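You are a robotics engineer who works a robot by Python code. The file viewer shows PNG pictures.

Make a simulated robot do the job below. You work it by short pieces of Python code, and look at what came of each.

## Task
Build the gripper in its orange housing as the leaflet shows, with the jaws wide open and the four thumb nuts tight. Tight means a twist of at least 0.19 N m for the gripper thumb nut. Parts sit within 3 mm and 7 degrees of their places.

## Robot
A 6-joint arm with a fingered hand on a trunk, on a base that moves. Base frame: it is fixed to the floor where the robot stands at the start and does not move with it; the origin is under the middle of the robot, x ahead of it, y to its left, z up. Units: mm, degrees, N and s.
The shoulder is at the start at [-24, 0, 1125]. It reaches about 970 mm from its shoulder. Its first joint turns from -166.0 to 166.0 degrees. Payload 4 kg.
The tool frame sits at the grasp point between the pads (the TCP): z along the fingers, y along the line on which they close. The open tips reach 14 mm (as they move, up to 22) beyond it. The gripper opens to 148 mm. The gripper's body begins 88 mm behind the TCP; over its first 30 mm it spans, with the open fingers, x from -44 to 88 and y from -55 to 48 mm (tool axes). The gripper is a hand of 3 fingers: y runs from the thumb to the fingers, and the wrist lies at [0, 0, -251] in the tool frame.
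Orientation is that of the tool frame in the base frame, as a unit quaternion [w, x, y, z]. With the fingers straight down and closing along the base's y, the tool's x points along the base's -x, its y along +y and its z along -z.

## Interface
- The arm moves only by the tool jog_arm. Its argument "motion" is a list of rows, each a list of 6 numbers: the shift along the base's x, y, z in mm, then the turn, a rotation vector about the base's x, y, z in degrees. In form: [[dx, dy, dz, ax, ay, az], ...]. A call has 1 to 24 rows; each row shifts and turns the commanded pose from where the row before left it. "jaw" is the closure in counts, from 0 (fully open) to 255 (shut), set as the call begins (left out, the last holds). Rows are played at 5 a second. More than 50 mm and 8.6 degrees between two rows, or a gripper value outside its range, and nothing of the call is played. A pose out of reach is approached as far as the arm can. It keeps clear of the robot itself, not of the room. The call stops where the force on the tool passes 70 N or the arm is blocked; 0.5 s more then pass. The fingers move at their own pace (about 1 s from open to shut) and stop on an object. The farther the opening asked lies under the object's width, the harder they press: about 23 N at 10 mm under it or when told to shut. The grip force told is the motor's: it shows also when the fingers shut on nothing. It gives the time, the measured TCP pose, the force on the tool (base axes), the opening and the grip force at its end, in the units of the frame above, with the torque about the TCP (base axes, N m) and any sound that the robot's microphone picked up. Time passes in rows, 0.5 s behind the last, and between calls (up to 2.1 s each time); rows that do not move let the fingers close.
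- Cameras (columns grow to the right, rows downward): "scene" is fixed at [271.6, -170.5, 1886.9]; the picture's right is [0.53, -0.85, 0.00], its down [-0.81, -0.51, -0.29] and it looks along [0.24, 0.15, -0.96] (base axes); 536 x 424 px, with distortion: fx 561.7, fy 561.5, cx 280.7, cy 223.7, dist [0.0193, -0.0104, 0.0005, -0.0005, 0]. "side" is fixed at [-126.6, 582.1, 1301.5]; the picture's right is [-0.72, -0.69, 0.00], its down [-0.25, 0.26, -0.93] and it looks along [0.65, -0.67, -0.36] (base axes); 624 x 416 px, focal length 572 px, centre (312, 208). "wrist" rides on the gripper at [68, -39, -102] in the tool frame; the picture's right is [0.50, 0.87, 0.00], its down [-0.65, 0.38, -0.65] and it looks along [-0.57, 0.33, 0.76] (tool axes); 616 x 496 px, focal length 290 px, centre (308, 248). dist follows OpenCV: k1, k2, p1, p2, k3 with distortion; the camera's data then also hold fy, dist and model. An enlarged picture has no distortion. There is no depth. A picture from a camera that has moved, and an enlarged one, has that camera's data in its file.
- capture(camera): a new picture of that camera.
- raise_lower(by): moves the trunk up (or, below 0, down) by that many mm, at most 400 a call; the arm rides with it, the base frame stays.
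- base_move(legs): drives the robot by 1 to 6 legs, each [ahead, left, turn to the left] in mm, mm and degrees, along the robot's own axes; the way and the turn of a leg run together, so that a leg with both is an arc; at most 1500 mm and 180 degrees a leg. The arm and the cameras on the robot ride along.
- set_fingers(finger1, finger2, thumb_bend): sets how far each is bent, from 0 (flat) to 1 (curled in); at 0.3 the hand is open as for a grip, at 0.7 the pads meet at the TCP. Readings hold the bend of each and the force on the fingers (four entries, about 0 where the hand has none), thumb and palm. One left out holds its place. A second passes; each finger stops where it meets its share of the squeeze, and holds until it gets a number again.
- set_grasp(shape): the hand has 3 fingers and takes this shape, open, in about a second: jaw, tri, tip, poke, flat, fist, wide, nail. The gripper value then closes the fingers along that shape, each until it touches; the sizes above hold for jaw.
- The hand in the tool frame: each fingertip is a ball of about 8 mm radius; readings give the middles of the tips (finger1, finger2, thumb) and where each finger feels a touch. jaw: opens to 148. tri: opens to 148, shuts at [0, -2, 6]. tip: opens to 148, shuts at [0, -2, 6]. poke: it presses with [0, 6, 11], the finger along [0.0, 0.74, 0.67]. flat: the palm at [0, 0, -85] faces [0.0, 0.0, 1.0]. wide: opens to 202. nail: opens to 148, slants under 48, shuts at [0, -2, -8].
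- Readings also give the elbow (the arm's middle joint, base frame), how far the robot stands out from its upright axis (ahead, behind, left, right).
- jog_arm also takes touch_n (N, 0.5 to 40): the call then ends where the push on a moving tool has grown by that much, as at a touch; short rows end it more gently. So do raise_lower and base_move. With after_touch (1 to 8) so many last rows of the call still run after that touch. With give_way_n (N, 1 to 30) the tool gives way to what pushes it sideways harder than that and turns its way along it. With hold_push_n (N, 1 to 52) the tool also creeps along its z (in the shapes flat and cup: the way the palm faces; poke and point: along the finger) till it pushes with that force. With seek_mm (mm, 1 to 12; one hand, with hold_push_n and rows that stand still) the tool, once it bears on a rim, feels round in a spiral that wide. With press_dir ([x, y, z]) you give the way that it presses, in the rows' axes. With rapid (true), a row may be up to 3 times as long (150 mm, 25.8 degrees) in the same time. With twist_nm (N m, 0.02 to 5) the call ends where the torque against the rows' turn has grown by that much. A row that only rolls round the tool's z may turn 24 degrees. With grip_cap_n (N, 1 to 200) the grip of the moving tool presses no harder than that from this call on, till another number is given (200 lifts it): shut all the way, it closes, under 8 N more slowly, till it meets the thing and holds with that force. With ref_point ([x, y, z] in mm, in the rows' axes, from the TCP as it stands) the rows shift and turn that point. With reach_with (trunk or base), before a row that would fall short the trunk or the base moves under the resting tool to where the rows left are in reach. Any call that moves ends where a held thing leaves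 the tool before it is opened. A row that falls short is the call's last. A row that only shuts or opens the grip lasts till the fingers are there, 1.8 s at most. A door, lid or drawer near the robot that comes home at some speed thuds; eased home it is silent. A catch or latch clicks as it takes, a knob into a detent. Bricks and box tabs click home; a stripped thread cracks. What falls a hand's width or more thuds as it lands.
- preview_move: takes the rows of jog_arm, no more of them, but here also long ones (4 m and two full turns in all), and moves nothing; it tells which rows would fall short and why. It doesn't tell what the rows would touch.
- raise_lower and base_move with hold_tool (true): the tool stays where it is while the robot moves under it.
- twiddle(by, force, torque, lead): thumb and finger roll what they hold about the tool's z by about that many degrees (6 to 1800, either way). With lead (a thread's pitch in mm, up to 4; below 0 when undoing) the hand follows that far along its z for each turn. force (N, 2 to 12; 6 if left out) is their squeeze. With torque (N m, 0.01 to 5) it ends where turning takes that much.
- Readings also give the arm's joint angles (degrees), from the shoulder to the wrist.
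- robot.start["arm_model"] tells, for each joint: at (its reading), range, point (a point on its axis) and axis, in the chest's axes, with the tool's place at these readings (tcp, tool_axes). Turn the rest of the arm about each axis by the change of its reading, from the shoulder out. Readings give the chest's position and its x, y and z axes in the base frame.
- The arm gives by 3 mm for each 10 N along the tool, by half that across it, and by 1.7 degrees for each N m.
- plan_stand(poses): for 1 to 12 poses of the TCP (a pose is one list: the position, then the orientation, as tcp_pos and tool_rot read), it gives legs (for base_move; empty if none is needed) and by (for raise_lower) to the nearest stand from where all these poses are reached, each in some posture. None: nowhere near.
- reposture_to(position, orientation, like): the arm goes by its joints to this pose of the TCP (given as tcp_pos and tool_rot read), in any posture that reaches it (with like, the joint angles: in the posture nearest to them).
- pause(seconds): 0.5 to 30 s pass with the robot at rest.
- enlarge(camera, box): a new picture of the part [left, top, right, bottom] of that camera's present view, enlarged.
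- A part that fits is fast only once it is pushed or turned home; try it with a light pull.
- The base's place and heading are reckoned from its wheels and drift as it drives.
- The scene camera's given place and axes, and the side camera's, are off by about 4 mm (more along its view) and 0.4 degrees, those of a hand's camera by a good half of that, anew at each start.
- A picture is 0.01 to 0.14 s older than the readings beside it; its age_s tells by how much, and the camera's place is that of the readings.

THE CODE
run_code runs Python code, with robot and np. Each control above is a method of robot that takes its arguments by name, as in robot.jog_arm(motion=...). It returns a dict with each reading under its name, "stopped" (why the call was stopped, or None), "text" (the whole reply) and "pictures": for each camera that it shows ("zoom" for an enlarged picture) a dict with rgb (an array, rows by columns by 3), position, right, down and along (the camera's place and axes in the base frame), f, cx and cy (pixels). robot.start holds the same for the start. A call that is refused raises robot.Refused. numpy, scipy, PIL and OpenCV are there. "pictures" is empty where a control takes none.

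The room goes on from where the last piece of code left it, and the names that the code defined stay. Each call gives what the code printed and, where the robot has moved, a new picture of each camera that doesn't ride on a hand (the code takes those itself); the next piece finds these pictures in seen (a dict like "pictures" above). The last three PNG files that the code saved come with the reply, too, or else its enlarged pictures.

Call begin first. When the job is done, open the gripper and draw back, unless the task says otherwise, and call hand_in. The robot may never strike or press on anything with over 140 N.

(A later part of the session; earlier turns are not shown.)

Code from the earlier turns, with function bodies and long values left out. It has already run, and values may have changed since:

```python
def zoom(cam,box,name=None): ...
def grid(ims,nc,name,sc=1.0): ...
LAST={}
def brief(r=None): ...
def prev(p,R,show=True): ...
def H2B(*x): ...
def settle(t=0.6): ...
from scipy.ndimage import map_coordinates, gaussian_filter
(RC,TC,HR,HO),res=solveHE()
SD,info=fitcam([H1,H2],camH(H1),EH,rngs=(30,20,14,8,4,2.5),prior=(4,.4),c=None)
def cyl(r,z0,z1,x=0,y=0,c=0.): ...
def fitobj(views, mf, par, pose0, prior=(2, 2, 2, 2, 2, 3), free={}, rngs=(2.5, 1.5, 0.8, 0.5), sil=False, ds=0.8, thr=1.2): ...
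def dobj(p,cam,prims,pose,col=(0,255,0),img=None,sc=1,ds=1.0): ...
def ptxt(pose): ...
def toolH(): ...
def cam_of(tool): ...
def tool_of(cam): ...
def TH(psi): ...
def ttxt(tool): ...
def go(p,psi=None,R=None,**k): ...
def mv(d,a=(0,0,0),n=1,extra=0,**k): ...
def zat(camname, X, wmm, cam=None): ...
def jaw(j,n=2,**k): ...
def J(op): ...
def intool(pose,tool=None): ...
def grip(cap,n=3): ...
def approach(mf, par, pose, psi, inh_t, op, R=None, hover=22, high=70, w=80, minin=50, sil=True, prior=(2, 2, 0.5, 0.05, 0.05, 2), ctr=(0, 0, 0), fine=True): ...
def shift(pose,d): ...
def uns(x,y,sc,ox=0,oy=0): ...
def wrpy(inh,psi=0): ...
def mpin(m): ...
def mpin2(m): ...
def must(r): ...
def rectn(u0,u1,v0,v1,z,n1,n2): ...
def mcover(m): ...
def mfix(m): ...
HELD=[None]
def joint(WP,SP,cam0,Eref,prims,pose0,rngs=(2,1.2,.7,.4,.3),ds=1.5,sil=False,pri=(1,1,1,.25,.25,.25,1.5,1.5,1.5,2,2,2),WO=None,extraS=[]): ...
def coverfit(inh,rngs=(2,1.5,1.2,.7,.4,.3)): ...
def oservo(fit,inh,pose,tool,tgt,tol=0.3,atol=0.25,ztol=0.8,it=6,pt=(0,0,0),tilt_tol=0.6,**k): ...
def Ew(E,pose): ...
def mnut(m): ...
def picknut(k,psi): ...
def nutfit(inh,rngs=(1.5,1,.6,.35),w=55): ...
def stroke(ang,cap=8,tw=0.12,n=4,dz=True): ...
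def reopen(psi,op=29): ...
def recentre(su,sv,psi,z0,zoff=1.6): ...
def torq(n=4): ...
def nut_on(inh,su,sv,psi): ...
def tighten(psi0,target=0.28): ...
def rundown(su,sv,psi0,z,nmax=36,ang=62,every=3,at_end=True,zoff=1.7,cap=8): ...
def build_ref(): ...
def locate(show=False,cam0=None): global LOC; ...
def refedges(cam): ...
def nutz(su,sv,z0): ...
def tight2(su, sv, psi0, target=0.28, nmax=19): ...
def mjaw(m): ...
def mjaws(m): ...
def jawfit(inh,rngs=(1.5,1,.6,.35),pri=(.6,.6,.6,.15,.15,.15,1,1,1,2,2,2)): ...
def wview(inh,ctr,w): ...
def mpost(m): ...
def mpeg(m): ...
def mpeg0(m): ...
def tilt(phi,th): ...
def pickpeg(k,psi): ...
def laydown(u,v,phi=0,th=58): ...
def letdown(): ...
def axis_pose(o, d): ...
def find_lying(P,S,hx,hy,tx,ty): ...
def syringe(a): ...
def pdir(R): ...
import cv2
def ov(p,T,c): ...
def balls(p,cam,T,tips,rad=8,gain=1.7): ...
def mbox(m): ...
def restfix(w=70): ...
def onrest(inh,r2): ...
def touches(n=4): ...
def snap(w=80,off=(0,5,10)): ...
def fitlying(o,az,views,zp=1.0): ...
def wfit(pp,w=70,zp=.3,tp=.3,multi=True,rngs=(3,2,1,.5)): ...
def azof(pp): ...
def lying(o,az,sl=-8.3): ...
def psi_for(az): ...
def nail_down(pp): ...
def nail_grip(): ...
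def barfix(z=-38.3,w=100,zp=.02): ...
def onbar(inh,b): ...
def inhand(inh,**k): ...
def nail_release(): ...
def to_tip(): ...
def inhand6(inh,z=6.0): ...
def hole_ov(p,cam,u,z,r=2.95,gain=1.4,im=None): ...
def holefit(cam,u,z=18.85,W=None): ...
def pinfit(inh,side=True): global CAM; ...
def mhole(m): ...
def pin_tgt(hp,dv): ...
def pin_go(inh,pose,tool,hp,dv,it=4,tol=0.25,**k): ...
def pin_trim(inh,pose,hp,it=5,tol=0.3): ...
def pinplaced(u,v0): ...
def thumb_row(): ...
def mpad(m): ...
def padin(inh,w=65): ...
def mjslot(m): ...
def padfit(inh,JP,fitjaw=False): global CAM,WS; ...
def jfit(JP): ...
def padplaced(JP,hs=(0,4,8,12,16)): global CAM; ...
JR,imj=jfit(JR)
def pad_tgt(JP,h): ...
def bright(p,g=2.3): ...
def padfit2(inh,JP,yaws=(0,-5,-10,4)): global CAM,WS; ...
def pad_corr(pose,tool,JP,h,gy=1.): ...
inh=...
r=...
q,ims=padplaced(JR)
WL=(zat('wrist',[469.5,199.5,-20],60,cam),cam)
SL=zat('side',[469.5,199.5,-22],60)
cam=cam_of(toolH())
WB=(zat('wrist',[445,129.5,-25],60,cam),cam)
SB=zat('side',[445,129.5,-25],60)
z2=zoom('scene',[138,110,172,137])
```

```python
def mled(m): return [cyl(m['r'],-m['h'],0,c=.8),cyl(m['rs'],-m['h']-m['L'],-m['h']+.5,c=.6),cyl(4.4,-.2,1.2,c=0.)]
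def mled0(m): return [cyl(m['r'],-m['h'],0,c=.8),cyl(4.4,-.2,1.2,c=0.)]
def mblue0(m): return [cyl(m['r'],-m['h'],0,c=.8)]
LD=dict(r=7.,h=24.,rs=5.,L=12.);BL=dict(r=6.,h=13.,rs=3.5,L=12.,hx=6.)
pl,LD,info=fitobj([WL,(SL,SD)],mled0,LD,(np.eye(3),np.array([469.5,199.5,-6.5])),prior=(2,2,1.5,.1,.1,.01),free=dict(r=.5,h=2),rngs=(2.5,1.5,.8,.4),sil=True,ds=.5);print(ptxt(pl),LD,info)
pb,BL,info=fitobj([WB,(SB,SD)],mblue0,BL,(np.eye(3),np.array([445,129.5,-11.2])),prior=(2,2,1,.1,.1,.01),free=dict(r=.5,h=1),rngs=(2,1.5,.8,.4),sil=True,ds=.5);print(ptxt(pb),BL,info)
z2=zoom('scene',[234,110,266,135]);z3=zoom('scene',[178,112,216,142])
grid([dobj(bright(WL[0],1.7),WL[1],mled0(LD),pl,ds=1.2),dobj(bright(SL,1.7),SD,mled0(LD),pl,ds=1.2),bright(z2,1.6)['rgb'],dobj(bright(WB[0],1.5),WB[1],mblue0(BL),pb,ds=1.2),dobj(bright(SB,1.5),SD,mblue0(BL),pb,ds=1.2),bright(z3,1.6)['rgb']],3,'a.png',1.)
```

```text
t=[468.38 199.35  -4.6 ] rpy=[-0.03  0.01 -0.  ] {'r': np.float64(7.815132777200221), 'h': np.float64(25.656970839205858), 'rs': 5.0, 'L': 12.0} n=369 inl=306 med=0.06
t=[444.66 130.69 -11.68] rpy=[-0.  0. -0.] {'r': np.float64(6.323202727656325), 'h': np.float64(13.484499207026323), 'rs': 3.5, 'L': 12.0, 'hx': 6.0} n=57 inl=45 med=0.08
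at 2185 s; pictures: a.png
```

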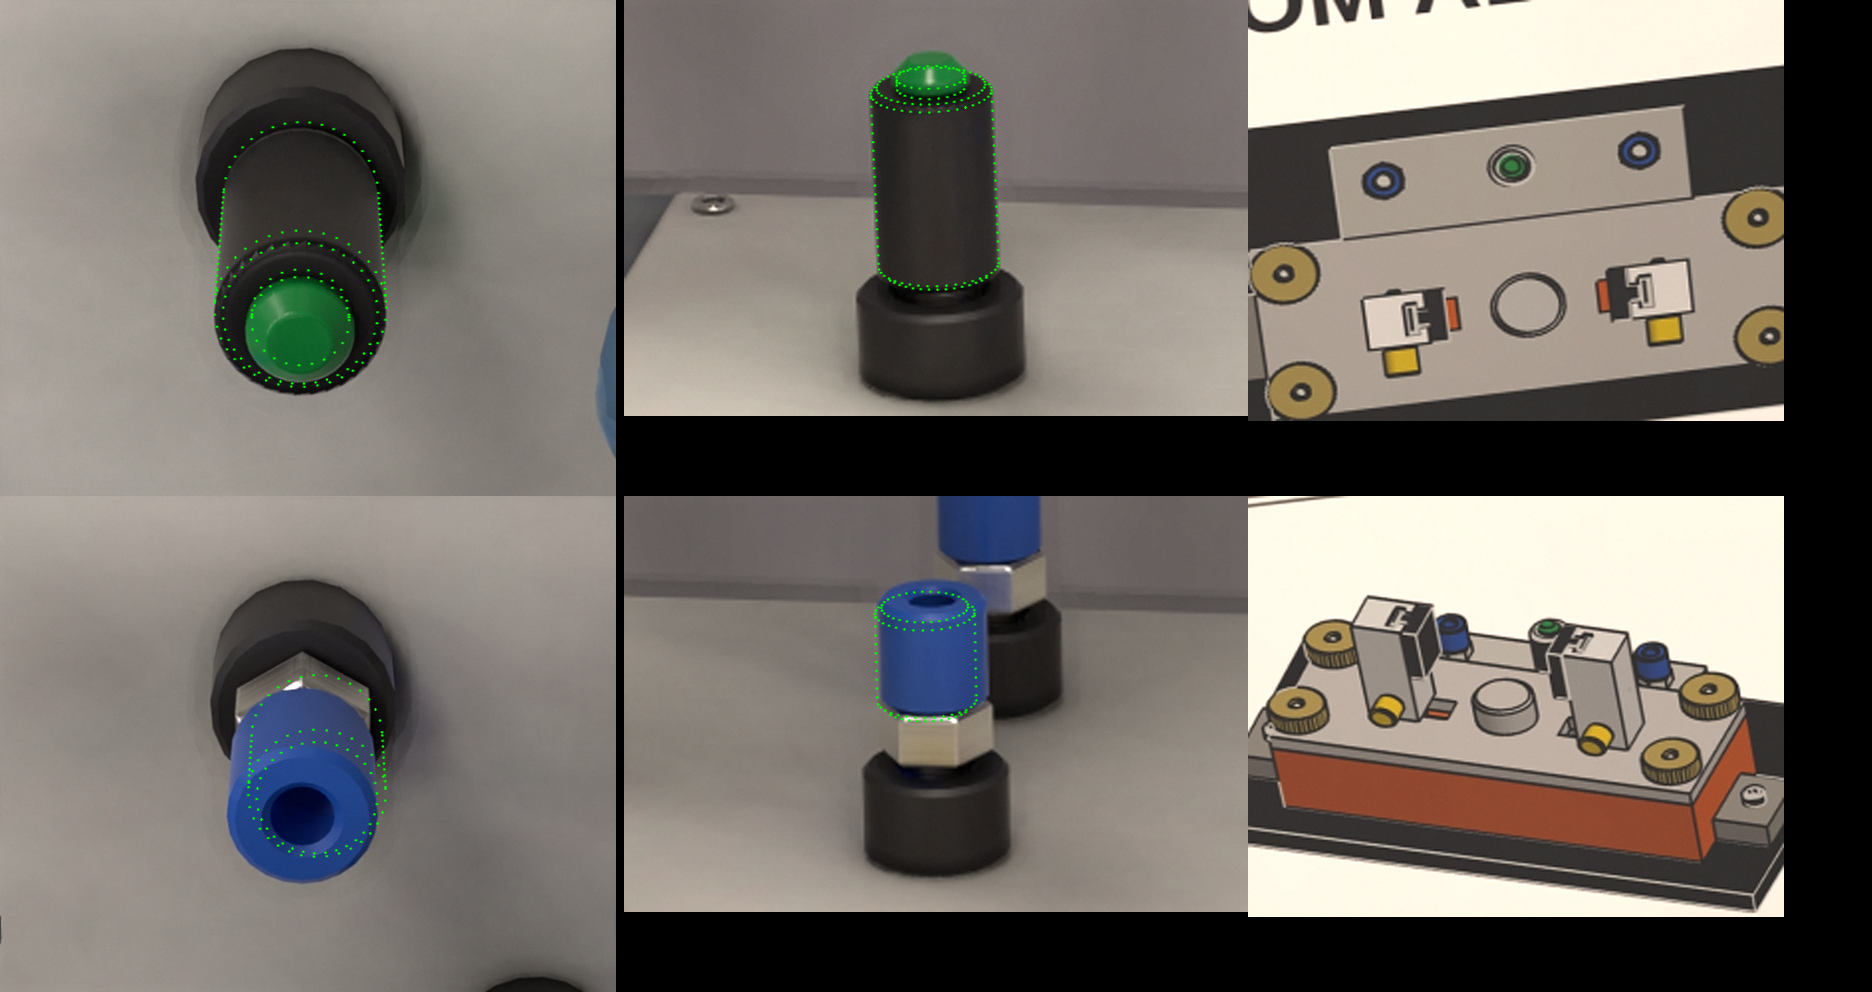

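```python
def red(p): 
    q={k:v for k,v in p.items() if not str(k).startswith('_') and k not in('g','gray','G')};q['rgb']=np.repeat(p['rgb'][...,:1],3,2).copy();return q
print(WB[0].keys())
def fitmulti(V0,mf,par,pose,free,its=3,r0=(2,1.2,.6,.35)):
    V=[(p,(c[0],c[1].copy())) for p,c in V0]
    for it in range(its):
        for i,(p,c) in enumerate(V):
            q,_,info=fitobj([(p,c)],mf,par,pose,prior=(1.5,1.5,.3,.05,.05,.01),rngs=r0 if it==0 else (.7,.35),sil=True,ds=.5)
            V[i]=(p,(c[0],c[1]-(q[1]-pose[1])))
        pose,par,info=fitobj(V,mf,par,pose,prior=(.3,.3,.3,.1,.1,.01),free=free,rngs=(1,.6,.3),sil=True,ds=.4)
    print(ptxt(pose),{k:round(float(v),2) for k,v in par.items()},info,[np.round(v[1][1]-w[1][1],2) for v,w in zip(V,V0)])
    return pose,par,V
def mled0(m): return [cyl(m['r'],-m['h'],0,c=.8),cyl(4.9,-.2,1.0,c=0.)]
def mled(m): return mled0(m)+[cyl(m['rs'],-m['h']-m['L'],-m['h']+.5,c=.6)]
pl,LD,VL=fitmulti([WL,(SL,SD)],mled0,dict(LD,r=7.8,h=25.7),(np.eye(3),np.array([469.3,199.3,-5.0])),dict(r=.3,h=1))
pb,BL,VB=fitmulti([(red(WB[0]),WB[1]),(red(SB),SD)],mblue0,dict(BL,r=6.8,h=14),(np.eye(3),np.array([445,129.6,-10.8])),dict(r=.3,h=1),r0=(2.5,1.5,.8,.4))
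grid([dobj(bright(p,1.6),c,mled0(LD),pl,ds=1.2) for p,c in VL]+[dobj(bright(p,1.6),c,mblue0(BL),pb,ds=1.2) for p,c in VB],2,'a.png',1.1)
```

```text
dict_keys(['position', 'right', 'down', 'along', 'f', 'cx', 'cy', 'age_s', 'rgb', 'g', 'fm'])
t=[469.35 199.3   -5.07] rpy=[0.   0.19 0.  ] {'r': 7.85, 'h': 25.6, 'rs': 5.0, 'L': 12.0} n=490 inl=474 med=0.03 [array([ 0.49,  0.24, -0.78]), array([ 0.07, -0.25, -0.05])]
t=[445.04 129.64 -10.8 ] rpy=[ 0.02 -0.01 -0.  ] {'r': 6.81, 'h': 14.01, 'rs': 3.5, 'L': 12.0, 'hx': 6.0} n=100 inl=91 med=0.07 [array([ 1.92, -0.38,  0.03]), array([0.39, 0.72, 0.04])]
at 2185 s; pictures: a.png
```

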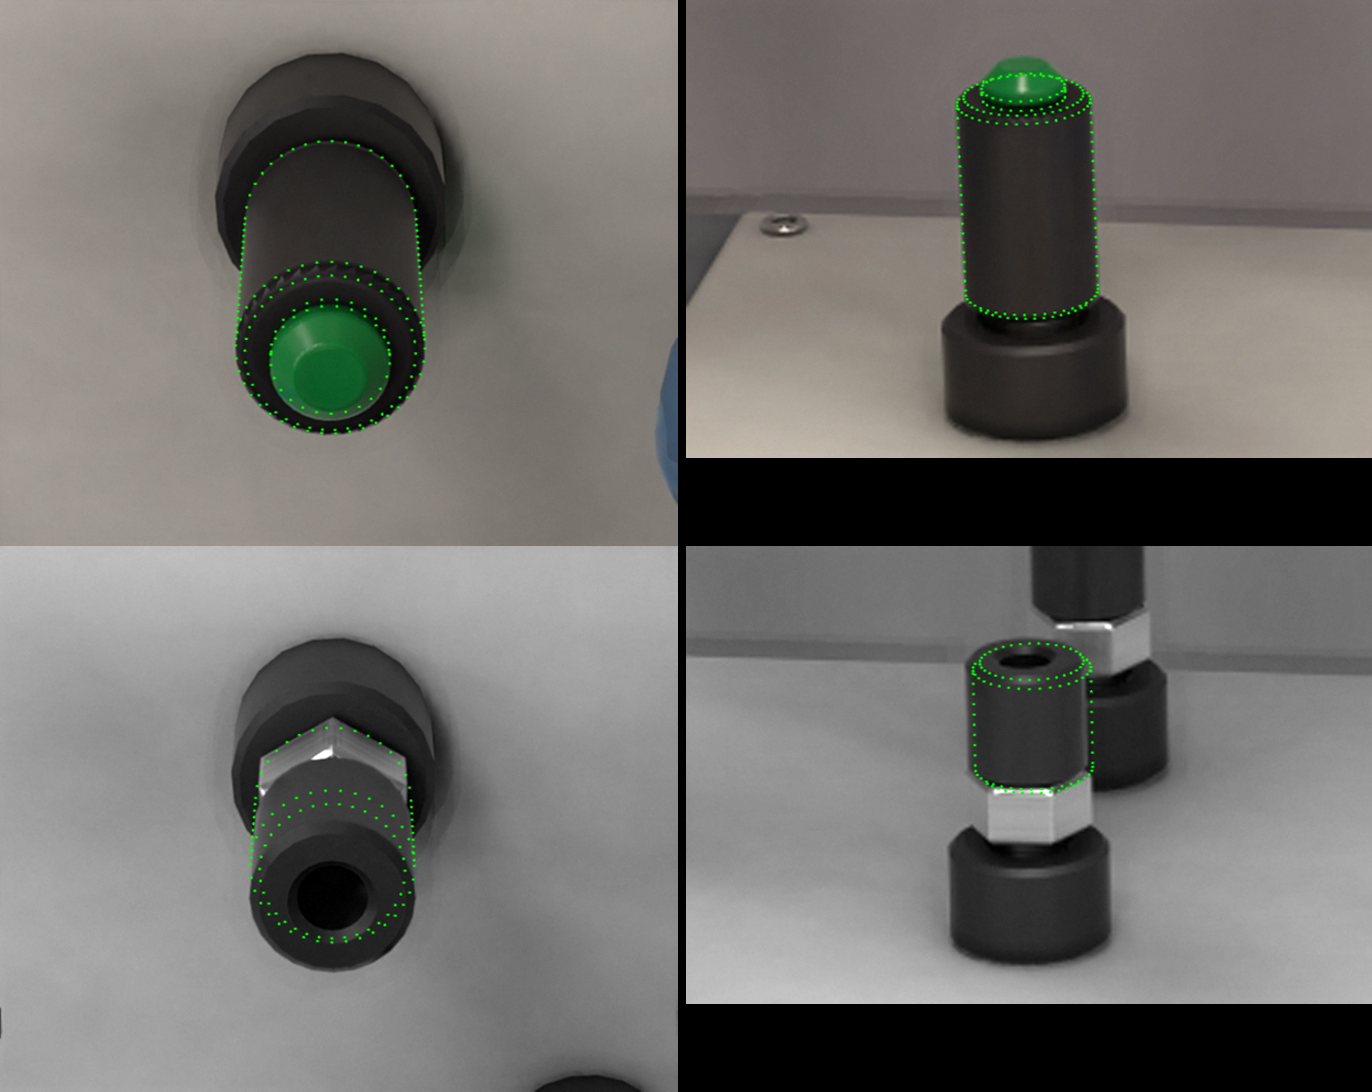

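```python
im=WB[0]['rgb'].astype(float);print('fitting',im[320,250],im[215,300],im[365,300]);im=WS[0]['rgb'].astype(float);print('finger',im[300,200],im[260,520],im[450,330])
```

```text
fitting [23. 45. 92.] [37. 49. 85.] [19. 42. 85.]
finger [56. 65. 62.] [35. 38. 39.] [30. 41. 52.]
at 2185 s; pictures: none, as the robot has not moved
```

```python
def fingermask(p):
    if 'fm' not in p:
        a=gaussian_filter(p['rgb'].astype(np.float32),(1,1,0));R_,G_,B_=a[...,0],a[...,1],a[...,2]
        other=((B_>G_*1.58+2)&(B_>40))|((G_>R_*1.6+4)&(G_>B_*1.3))
        other=cv2.dilate(other.astype(np.uint8),np.ones((9,9),np.uint8))>0
        m=(((B_>R_*1.25+4)|((G_>R_*1.08+3)&(G_>60)))&~other).astype(np.uint8)
        p['fm']=cv2.dilate(cv2.morphologyEx(m,cv2.MORPH_OPEN,np.ones((5,5),np.uint8)),np.ones((13,13),np.uint8))>0
    return p['fm']
for p in (WB[0],SB): p.pop('fm',None)
def mblue0(m): return [cyl(m['r'],-m['h'],0,c=.9)]
pb,BL,VB=fitmulti([WB,(SB,SD)],mblue0,dict(BL,r=6.85,h=14),(np.eye(3),np.array([445.5,129.8,-10.8])),dict(r=.3,h=1),r0=(2.5,1.5,.8,.4))
ims=[dobj(bright(p,1.6),c,mblue0(BL),pb,ds=1.2) for p,c in VB]
inh,im2=approach(mled0,LD,(np.eye(3),np.array([469.2,198.8,-5.1])),-150,[0,0,-1.5],27,w=55,hover=22,high=45,sil=True,minin=40,ctr=(0,0,-10),prior=(2,2,.5,.02,.02,.01))
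grid(ims+im2,2,'a.png',1.1)
```

```text
t=[445.52 129.81 -10.78] rpy=[-0.06  0.01 -0.  ] {'r': 6.9, 'h': 14.18, 'rs': 3.5, 'L': 12.0, 'hx': 6.0} n=296 inl=291 med=0.02 [array([ 0.19,  1.07, -0.37]), array([-0.05,  0.06, -0.21])]
tool [469.7  198.43  15.25] tilt [ 0.21 -0.32] psi -150.21 | obj t=[469.8  198.91  -4.51] rpy=[ 0.  0. -0.] n=163 inl=134 med=0.08 in tool [ 0.44  0.43 19.76]
tool [470.15 198.83  -7.45] tilt [ 0.09 -0.1 ] psi -150.37 | obj t=[470.31 199.77  -5.03] rpy=[0. 0. 0.] n=154 inl=121 med=0.09 in tool [ 0.75  0.6  -2.42]
fine [0.15 0.95 0.92]
at 2191 s; pictures: scene, side, a.png
```

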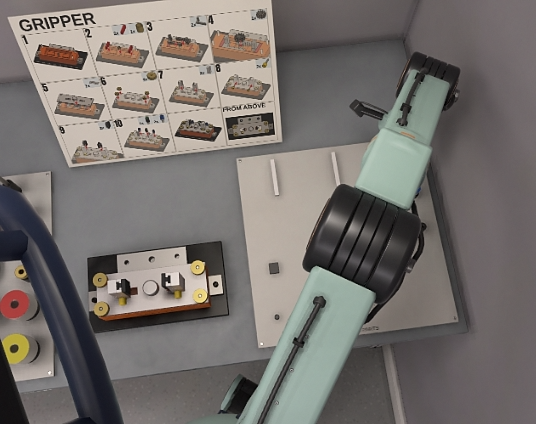

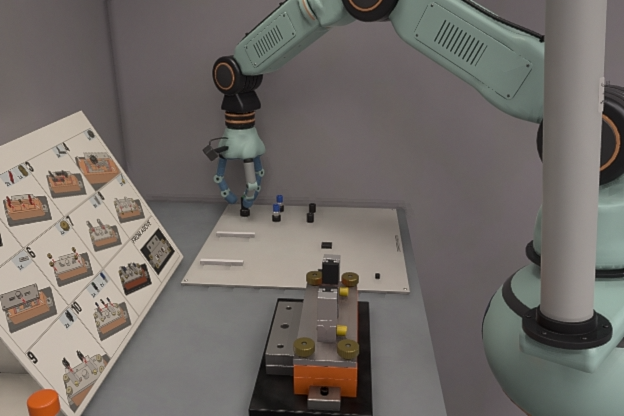

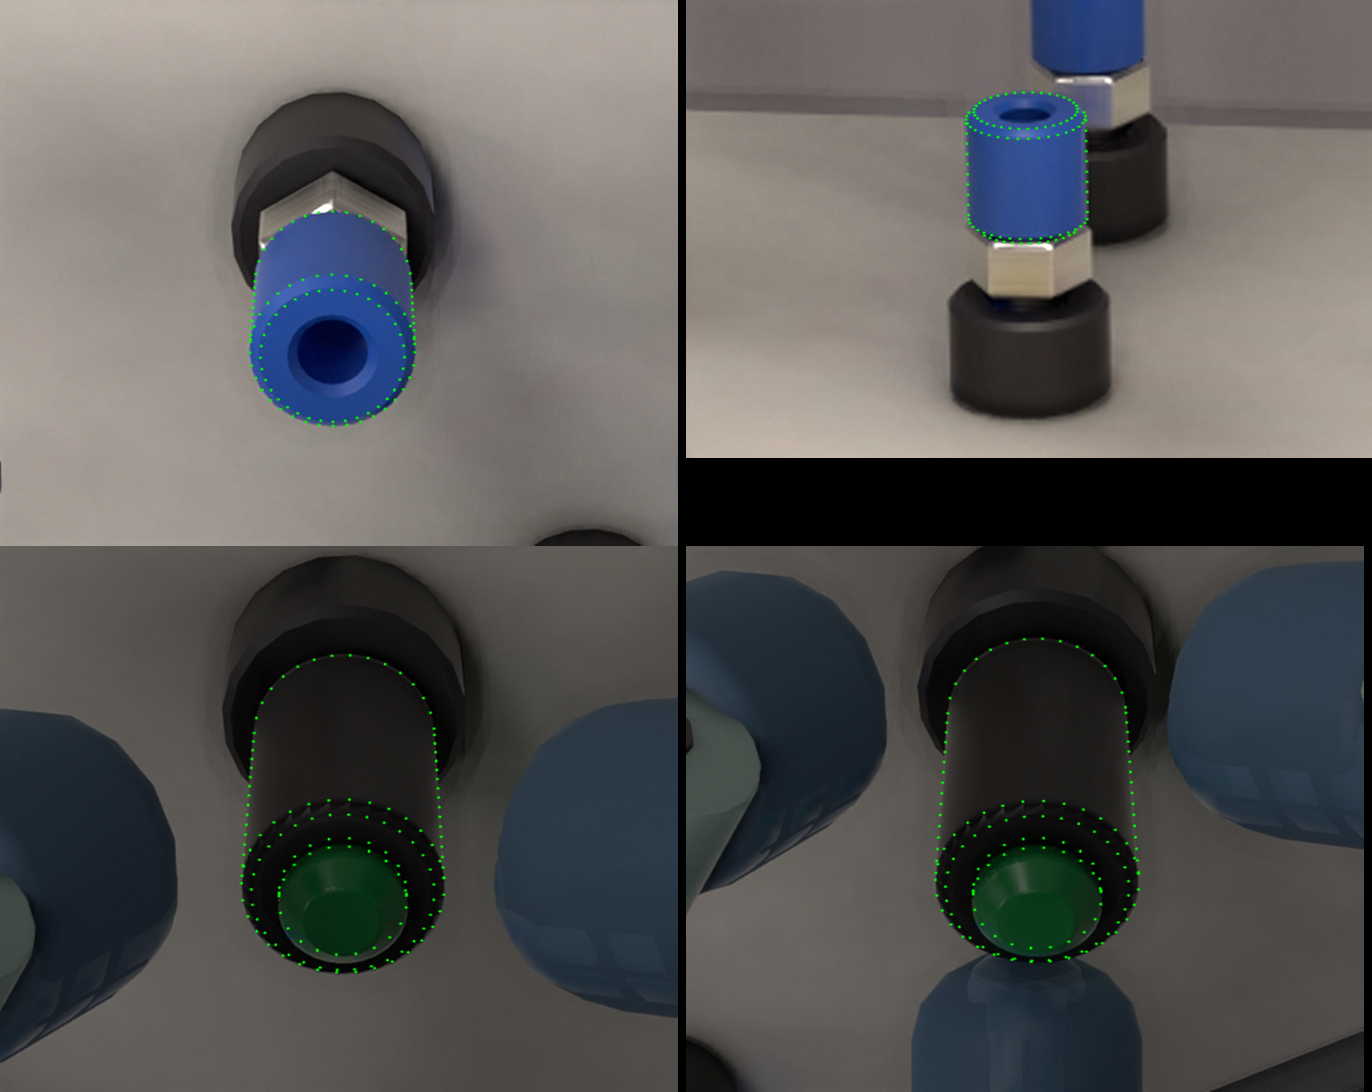

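```python
grip(3,1);grip(6);r=mv([0,0,24],n=8);brief();must(mv([0,0,20],n=2));touches(1)
T=toolH();cam=cam_of(T);X=T[1]+[0,0,-18];W=zat('wrist',X,65,cam);S=zat('side',X,70)
pose=(np.eye(3),T[1]+T[0]@inh[1])
for L in (9,12):
    q,m,info=fitobj([(W,cam),(S,SD)],mled,dict(LD,L=L,rs=5.2),pose,prior=(1.5,1.5,1.5,2,2,.01),free=dict(rs=.4,L=2),rngs=(2.5,1.5,.8,.4),sil=True,ds=.5);print(ptxt(q),m,info)
grid([dobj(bright(W,1.6),cam,mled(m),q,ds=1.5),dobj(bright(S,1.6),SD,mled(m),q,ds=1.5)],2,'a.png',1.3)
```

```text
open 12.8 grip 2.3 [2.7, 2.9, 0.0, 0.1, 2.7, 0.0] [[12.7, 6.2, 5.8], [-12.5, 6.8, 5.7], [0.5, -14.8, 6.4]] [0.4, -0.2, 0.4]
open 13.5 grip 6.1 [5.1, 5.1, 0.0, 0.1, 5.2, 0.0] [[12.7, 6.2, 5.8], [-12.5, 6.8, 5.7], [-0.2, -14.7, 5.1]] [0.0, -1.2, -0.8]
pos [ 753.2 -123.6  921.9] rpy [  -0.07   -0.09 -110.52] F [-0.1, -0.3, -0.3] T [-0.02, -0.01, -0.02] open 13.4 grip 5.3
open 13.1 grip 6.0 [5.6, 5.5, 0.1, 0.0, 5.1, 0.1] F [0.1, -0.1, 0.5] 
 tips [[12.7, 6.2, 5.8], [-12.5, 6.8, 5.7], [-0.2, -14.7, 5.1]] 
 touch [[7.1, 4.2, 6.3], [-7.0, 5.8, 6.2], [-0.5, -8.1, 4.4]]
t=[468.79 200.69  39.63] rpy=[0.31 0.07 0.  ] {'r': np.float64(7.848016480065366), 'h': np.float64(25.595040740928205), 'rs': np.float64(5.2619842909436985), 'L': np.float64(4.396537711134586)} n=252 inl=190 med=0.07
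t=[468.81 200.66  39.59] rpy=[ 0.5  -0.02 -0.  ] {'r': np.float64(7.848016480065366), 'h': np.float64(25.595040740928205), 'rs': np.float64(4.78144043422558), 'L': np.float64(13.964077075063779)} n=312 inl=220 med=0.09
at 2197 s; pictures: scene, side, a.png
```

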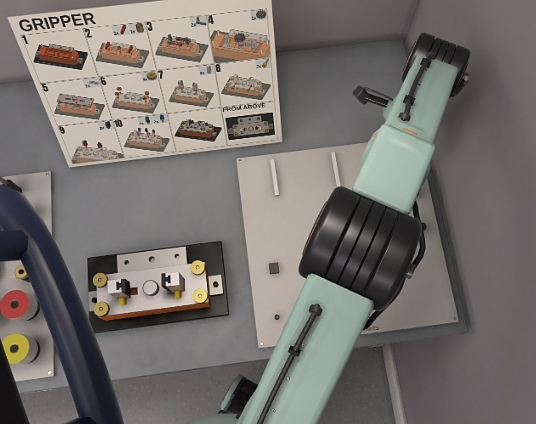

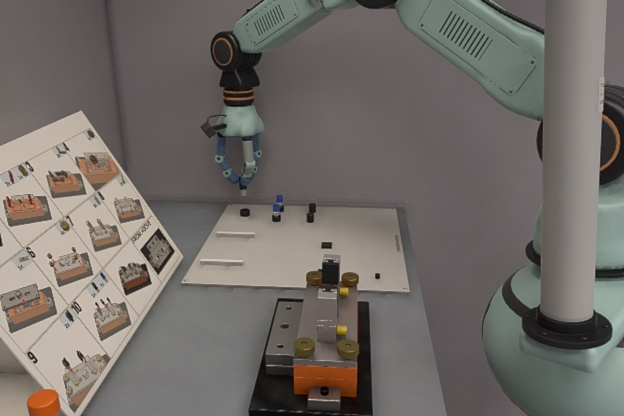

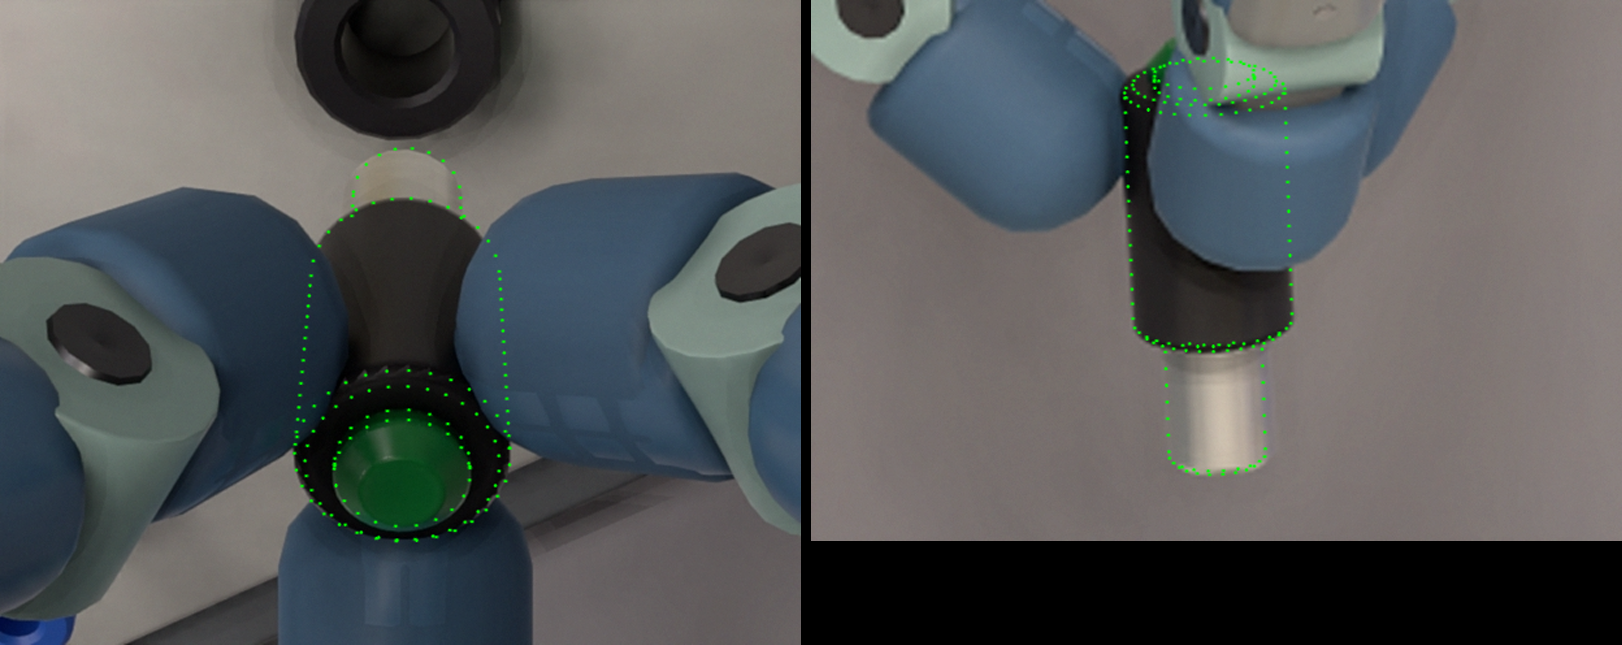

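```python
LD.update(rs=4.9,L=14.);inh=intool(q,T)
prev(H2B(0,58,14),HR@TH(-150))
must(go([400,170,75],-150,step=20));must(go([150,90,75],-150,step=22));must(go([0,62,70],-150,step=20));must(go([0,58,38],-150,step=8,touch_n=2))
def pegfit(inh,mf,par,tipz,w=65):
    HELD[0]=(mf(par),inh)
    cam=locate();tool=tool_of(cam);pose=(tool[0]@inh[0],tool[1]+tool[0]@inh[1]);X=shift(pose,[0,0,tipz*.6])[1]
    W=zat('wrist',X,w,cam);S=zat('side',X,75)
    pose,_,info=fitobj([(W,cam),(S,SD)],mf,par,pose,prior=(1,1,1,2,2,.01),sil=True,rngs=(2,1.2,.6,.35),ds=.5)
    inh=intool(pose,tool);HELD[0]=(mf(par),inh);global CAM;CAM=cam
    print(ttxt(tool),'| obj',ptxt(pose),info,'tip',shift(pose,[0,0,tipz])[1],'inh',inh[1],LOC[2]['inl'])
    return inh,pose,tool,[dobj(bright(p,1.5),c,mf(par),pose,ds=1.5) for p,c in((W,cam),(S,SD))]
def peg_align(inh,fit,tipz,H,h,it=6,tol=.3):
    inh,pose,tool,ims=fit(inh)
    for i in range(it):
        tip=shift(pose,[0,0,tipz])[1];e=np.array(H,float)+[0,0,h]-tip;a=np.degrees(np.cross(pose[0][:,2],[0,0,1.]))
        if np.abs(a).max()<1.2 or i>1: a=a*0
        if np.abs(e[:2]).max()<tol and abs(e[2])<1 and not a.any(): break
        g=1 if np.abs(e).max()>2 else .6
        m=e*g-np.cross(np.radians(a),tip-tool[1])
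        r=mv(m,a,n=max(1,int(np.ceil(np.linalg.norm(m)/3))),touch_n=2)
        inh,pose,tool,ims=fit(inh)
        if r['stopped']: brief();break
    return inh,pose,tool,ims
fitL=lambda i:pegfit(i,mled,LD,-39.6)
inh,pose,tool,ims=peg_align(inh,fitL,-39.6,[0,57.96,-9.9],2.5)
grid(ims,2,'a.png',1.3)
```

```text
[343.04 147.27 917.69] every row is in reach | fingertips at the last pose, as now bent (base frame): [[354.0, 155.0, 912.0], [345.0, 133.0, 912.0], [330.0, 151.0, 913.0]]
tool [ 0.11 58.14 37.56] tilt [-0.34  0.12] psi -150.17 | obj t=[-0.02 58.27 38.29] rpy=[ 0.16 -0.35  0.2 ] n=321 inl=222 med=0.10 tip [ 0.22 58.38 -1.31] inh [ 0.18 -0.05 -0.73] 451
tool [-0.2  57.33 31.9 ] tilt [-0.36  0.11] psi -150.20 | obj t=[-0.06 57.34 32.16] rpy=[ 0.33 -0.27  0.17] n=323 inl=264 med=0.10 tip [ 0.13 57.57 -7.44] inh [-0.06  0.13 -0.26] 428
tool [-0.22 57.24 31.76] tilt [-0.32  0.1 ] psi -150.18 | obj t=[-0.01 57.17 31.85] rpy=[ 0.39 -0.32  0.19] n=319 inl=259 med=0.09 tip [ 0.21 57.44 -7.75] inh [-0.17  0.15 -0.09] 420
tool [-0.04 58.25 31.7 ] tilt [-0.32  0.08] psi -150.20 | obj t=[ 0.21 58.14 31.75] rpy=[ 0.26 -0.26  0.17] n=319 inl=259 med=0.08 tip [ 0.39 58.32 -7.85] inh [-0.22  0.16 -0.05] 409
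tool [-0.08 58.21 31.7 ] tilt [-0.35  0.1 ] psi -150.19 | obj t=[ 0.16 58.08 31.77] rpy=[ 0.67 -0.33  0.18] n=321 inl=264 med=0.09 tip [ 0.39 58.54 -7.82] inh [-0.23  0.14 -0.08] 417
tool [-0.21 57.18 32.7 ] tilt [-0.39  0.11] psi -150.19 | obj t=[-0.05 57.11 32.9 ] rpy=[ 0.65 -0.26  0.18] n=315 inl=250 med=0.11 tip [ 0.13 57.56 -6.69] inh [-0.14  0.11 -0.21] 439
tool [-1.23 57.3  31.58] tilt [-0.37  0.11] psi -150.20 | obj t=[-1.27 57.27 32.21] rpy=[ 0.04 -0.32  0.17] n=308 inl=222 med=0.10 tip [-1.05 57.29 -7.39] inh [-0.   -0.05 -0.63] 439
at 2209 s; pictures: scene, side, a.png
```

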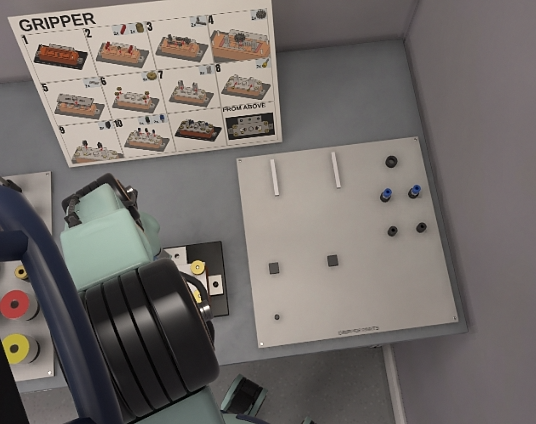

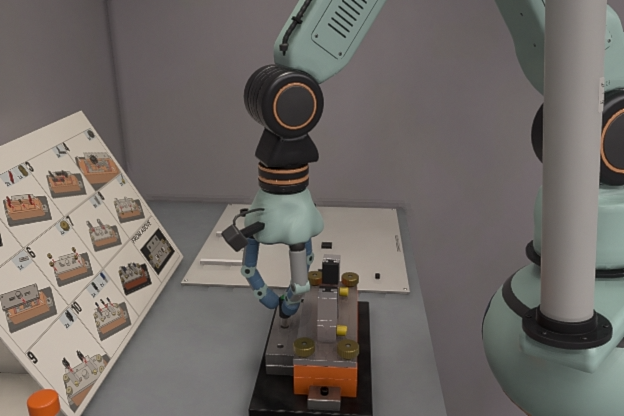

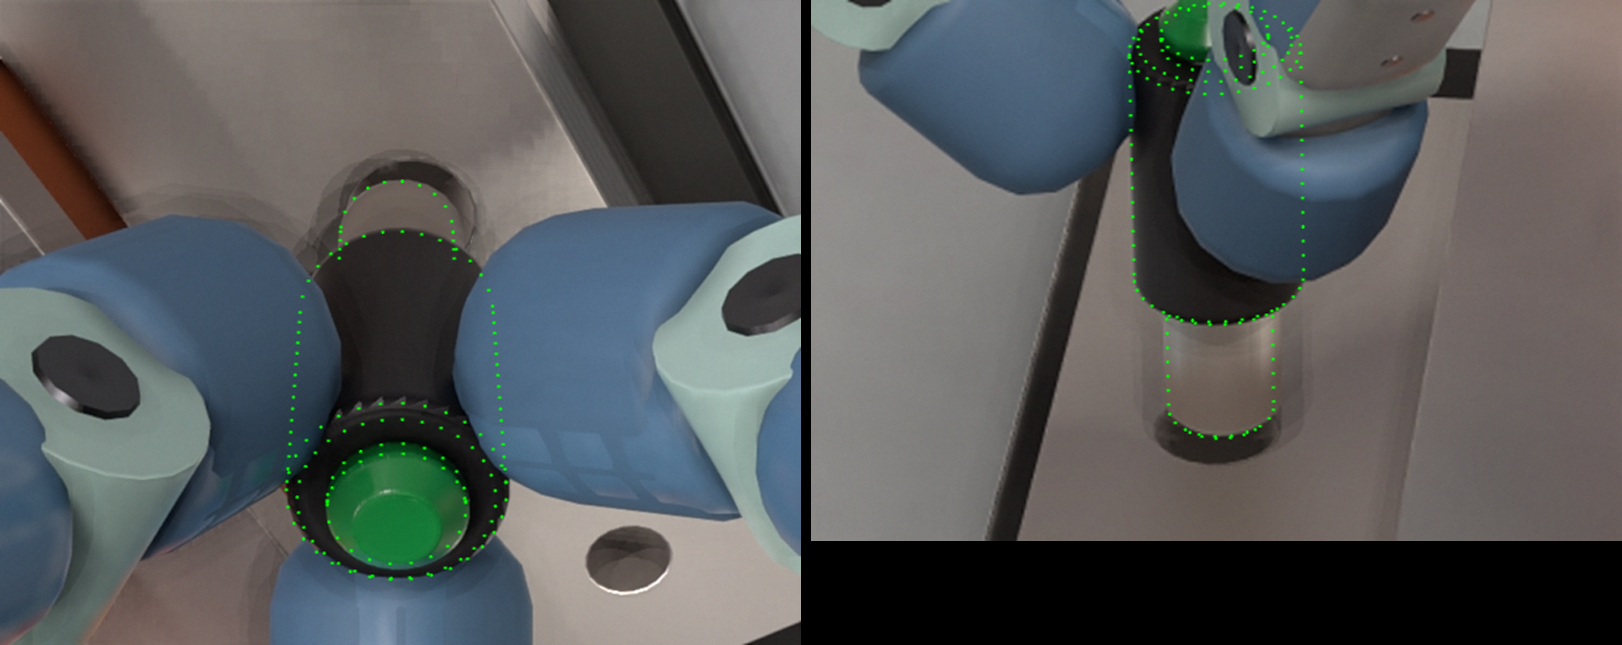

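```python
def peg_insert(inh,fit,tipz,H,L):
    inh,pose,tool,ims=peg_align(inh,fit,tipz,H,2.5,it=6,tol=.5)
    tip=shift(pose,[0,0,tipz])[1];e=np.array(H)-tip
    if np.abs(e[:2]).max()>0.6: print('not aligned',e);return inh,pose,tool,ims,False
    r=mv([0,0,e[2]-4],n=8,touch_n=2);brief()
    inh,pose,tool,ims=fit(inh)
    if r['stopped']: return inh,pose,tool,ims,False
    r=mv([0,0,-(L-4)-3],n=14,touch_n=3.5);brief();print(r['finger forces'],r.get('touch'))
    inh,pose,tool,ims=fit(inh)
    return inh,pose,tool,ims,True
inh,pose,tool,ims,ok=peg_insert(inh,fitL,-39.6,[0,57.96,-9.9],14)
grid(ims,2,'a.png',1.3)
```

```text
tool [-1.24 57.3  31.56] tilt [-0.35  0.11] psi -150.19 | obj t=[-0.66 57.04 32.16] rpy=[0.66 0.9  0.18] n=299 inl=233 med=0.09 tip [-1.28 57.49 -7.43] inh [-0.51  0.38 -0.61] 431
tool [-0.11 58.27 31.57] tilt [-0.39  0.1 ] psi -150.18 | obj t=[ 1.19 57.6  31.01] rpy=[0.9  1.2  0.19] n=288 inl=224 med=0.10 tip [ 0.36 58.21 -8.57] inh [-1.23  0.8   0.55] 422
tool [-0.18 58.33 32.89] tilt [1.35 0.91] psi -150.14 | obj t=[ 0.16 58.18 32.8 ] rpy=[-0.38 -1.76  0.22] n=306 inl=244 med=0.11 tip [ 1.38 57.93 -6.78] inh [-0.29  0.22  0.09] 440
tool [-1.49 58.36 31.61] tilt [1.36 0.91] psi -150.12 | obj t=[-1.53 58.44 32.15] rpy=[-0.95 -1.86  0.25] n=314 inl=254 med=0.08 tip [-0.24 57.78 -7.43] inh [ 0.07  0.01 -0.53] 421
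pos [342.4 149.2 929.7] rpy [   0.8    -1.26 -110.37] F [-1.2, 0.1, -0.2] T [-0.01, 0.02, -0.03] open 13.1 grip 5.7
tool [-1.81 58.83 25.86] tilt [1.3  0.86] psi -150.16 | obj t=[-2.1  58.98 26.78] rpy=[-1.08 -2.6   0.22] n=286 inl=205 med=0.10 tip [ -0.3   58.24 -12.77] inh [ 0.25 -0.17 -0.94] 444
pos [342.9 148.5 919.5] rpy [   0.9    -1.32 -110.37] F [0.2, -1.6, 2.1] T [-0.01, -0.01, -0.02] open 13.0 grip 5.5 STOP:stopped in row 13: the force on the tool changed by as much as was asked; the commanded pose now lies on the row's line, as far along as the tool got heard:snap
[5.5, 6.3, 0.1, 0.1, 4.9, 0.0] [[6.1, 4.2, 6.3], [-6.9, 3.9, 6.0], [0.0, -8.4, 4.1]]
tool [-0.9  58.26 15.7 ] tilt [1.45 0.83] psi -150.13 | obj t=[ 0.17 58.02 15.91] rpy=[0.03 0.72 0.23] n=255 inl=214 med=0.08 tip [ -0.32  58.04 -23.69] inh [-0.74  0.81 -0.17] 366
at 2216 s; pictures: scene, side, a.png
```

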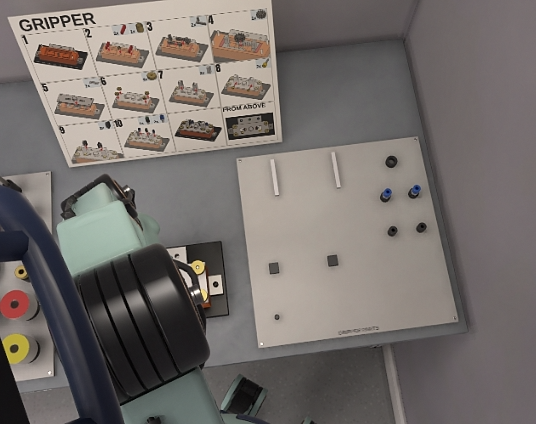

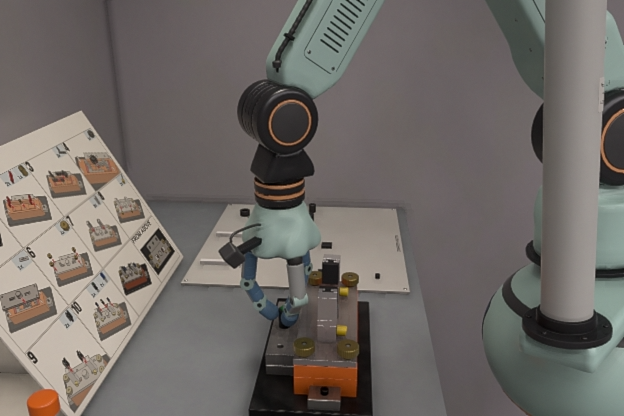

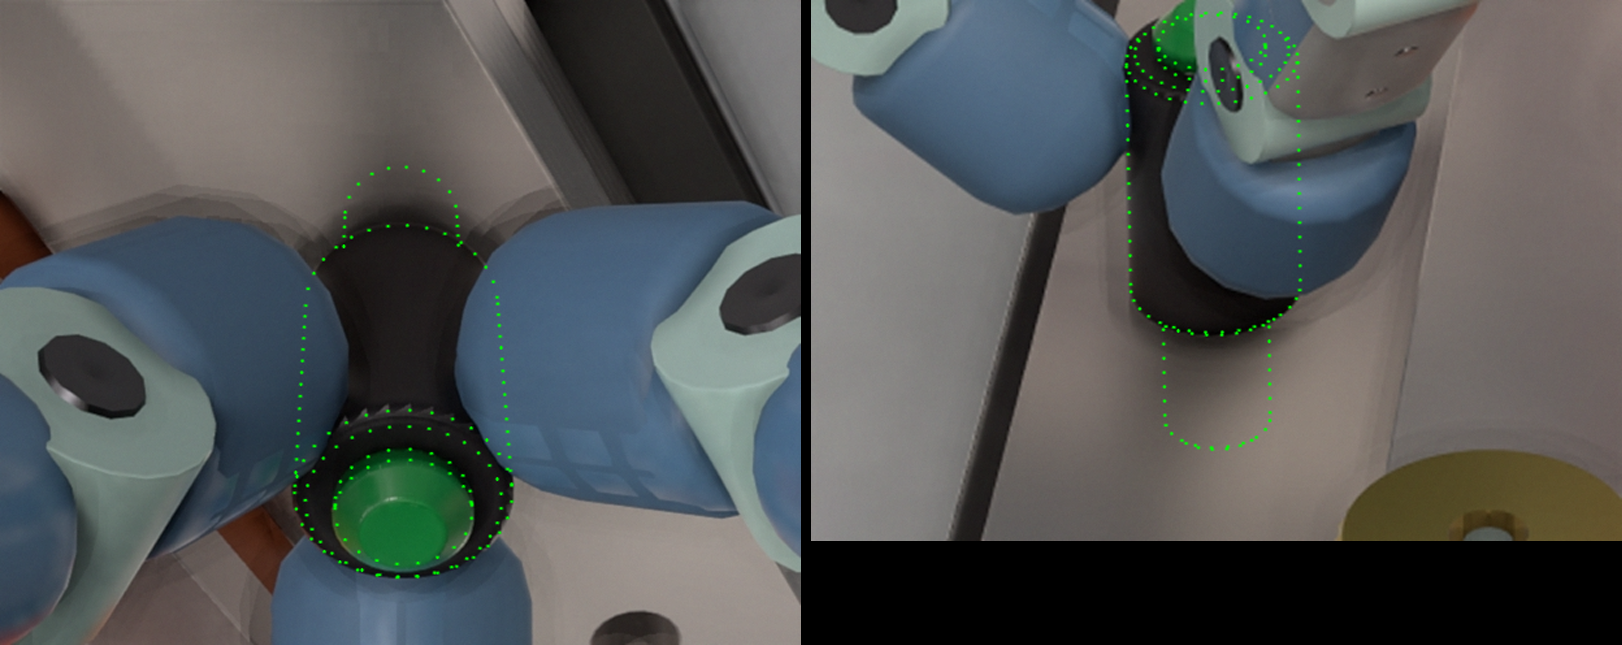

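```python
def pulltest():
    mv([0,0,0.7]);f0=np.array(LAST['contact_force'])
    r=mv([0,0,3],n=8,touch_n=2.5);brief();stuck=bool(r['stopped']);print('fast' if stuck else 'came up')
    return stuck
st=pulltest()
r=mv([0,0,-4],n=8,touch_n=3);brief();mv([0,0,0.5])
def release(ops):
    jaw(255,2,grip_cap_n=2)
    for op in ops: jaw(J(op),3)
    HELD[0]=None
release((18,24));must(mv([0,0,30],n=6,touch_n=3));must(mv([0,5,40],n=2))
cam=locate();W=zat('wrist',[0,58,5],60,cam);S=zat('side',[0,58,5],65)
q,_,info=fitobj([(W,cam),(S,SD)],mled0,LD,(np.eye(3),np.array([0,58,15.8])),prior=(1,1,1,2,2,.01),sil=True,rngs=(2,1.2,.6,.35),ds=.5);print(ptxt(q),info)
ims=[dobj(bright(W,1.5),cam,mled0(LD),q,ds=1.5),dobj(bright(S,1.5),SD,mled0(LD),q,ds=1.5)]
must(go([250,100,95],-150))
inh,im2=approach(mblue0,BL,(np.eye(3),np.array([445.2,128.8,-10.9])),-150,[0,0,-0.5],25,w=50,hover=22,high=60,sil=True,minin=30,ctr=(0,0,-8),prior=(2,2,.5,.02,.02,.01))
grid(ims+im2,2,'a.png',1.1)
```

```text
pos [341.6 148.8 920.3] rpy [   0.74   -1.35 -110.37] F [0.3, -0.9, -1.6] T [0.04, 0.03, -0.02] open 12.1 grip 6.2 STOP:stopped in row 5: the force on the tool changed by as much as was asked; the commanded pose now lies on the row's line, as far along as the tool got
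fast
pos [341.5 148.8 920.1] rpy [   0.74   -1.35 -110.37] F [0.9, -3.0, 0.1] T [0.0, 0.0, -0.01] open 12.1 grip 5.6 STOP:stopped in row 4: the force on the tool changed by as much as was asked; the commanded pose now lies on the row's line, as far along as the tool got
t=[ 0.34 57.87 16.52] rpy=[0.47 1.31 0.01] n=490 inl=419 med=0.07
tool [444.96 128.82   9.38] tilt [0.29 0.18] psi -149.63 | obj t=[444.77 129.01 -11.1 ] rpy=[ 0. -0. -0.] n=63 inl=57 med=0.07 in tool [ 0.36 -0.13 20.48]
tool [445.77 129.18 -10.12] tilt [0.29 0.18] psi -149.63 | obj t=[445.36 129.11 -10.45] rpy=[-0.  0.  0.] n=70 inl=65 med=0.06 in tool [ 0.15 -0.38  0.33]
fine [-0.4  -0.07 -0.83]
at 2233 s; pictures: scene, side, a.png
```

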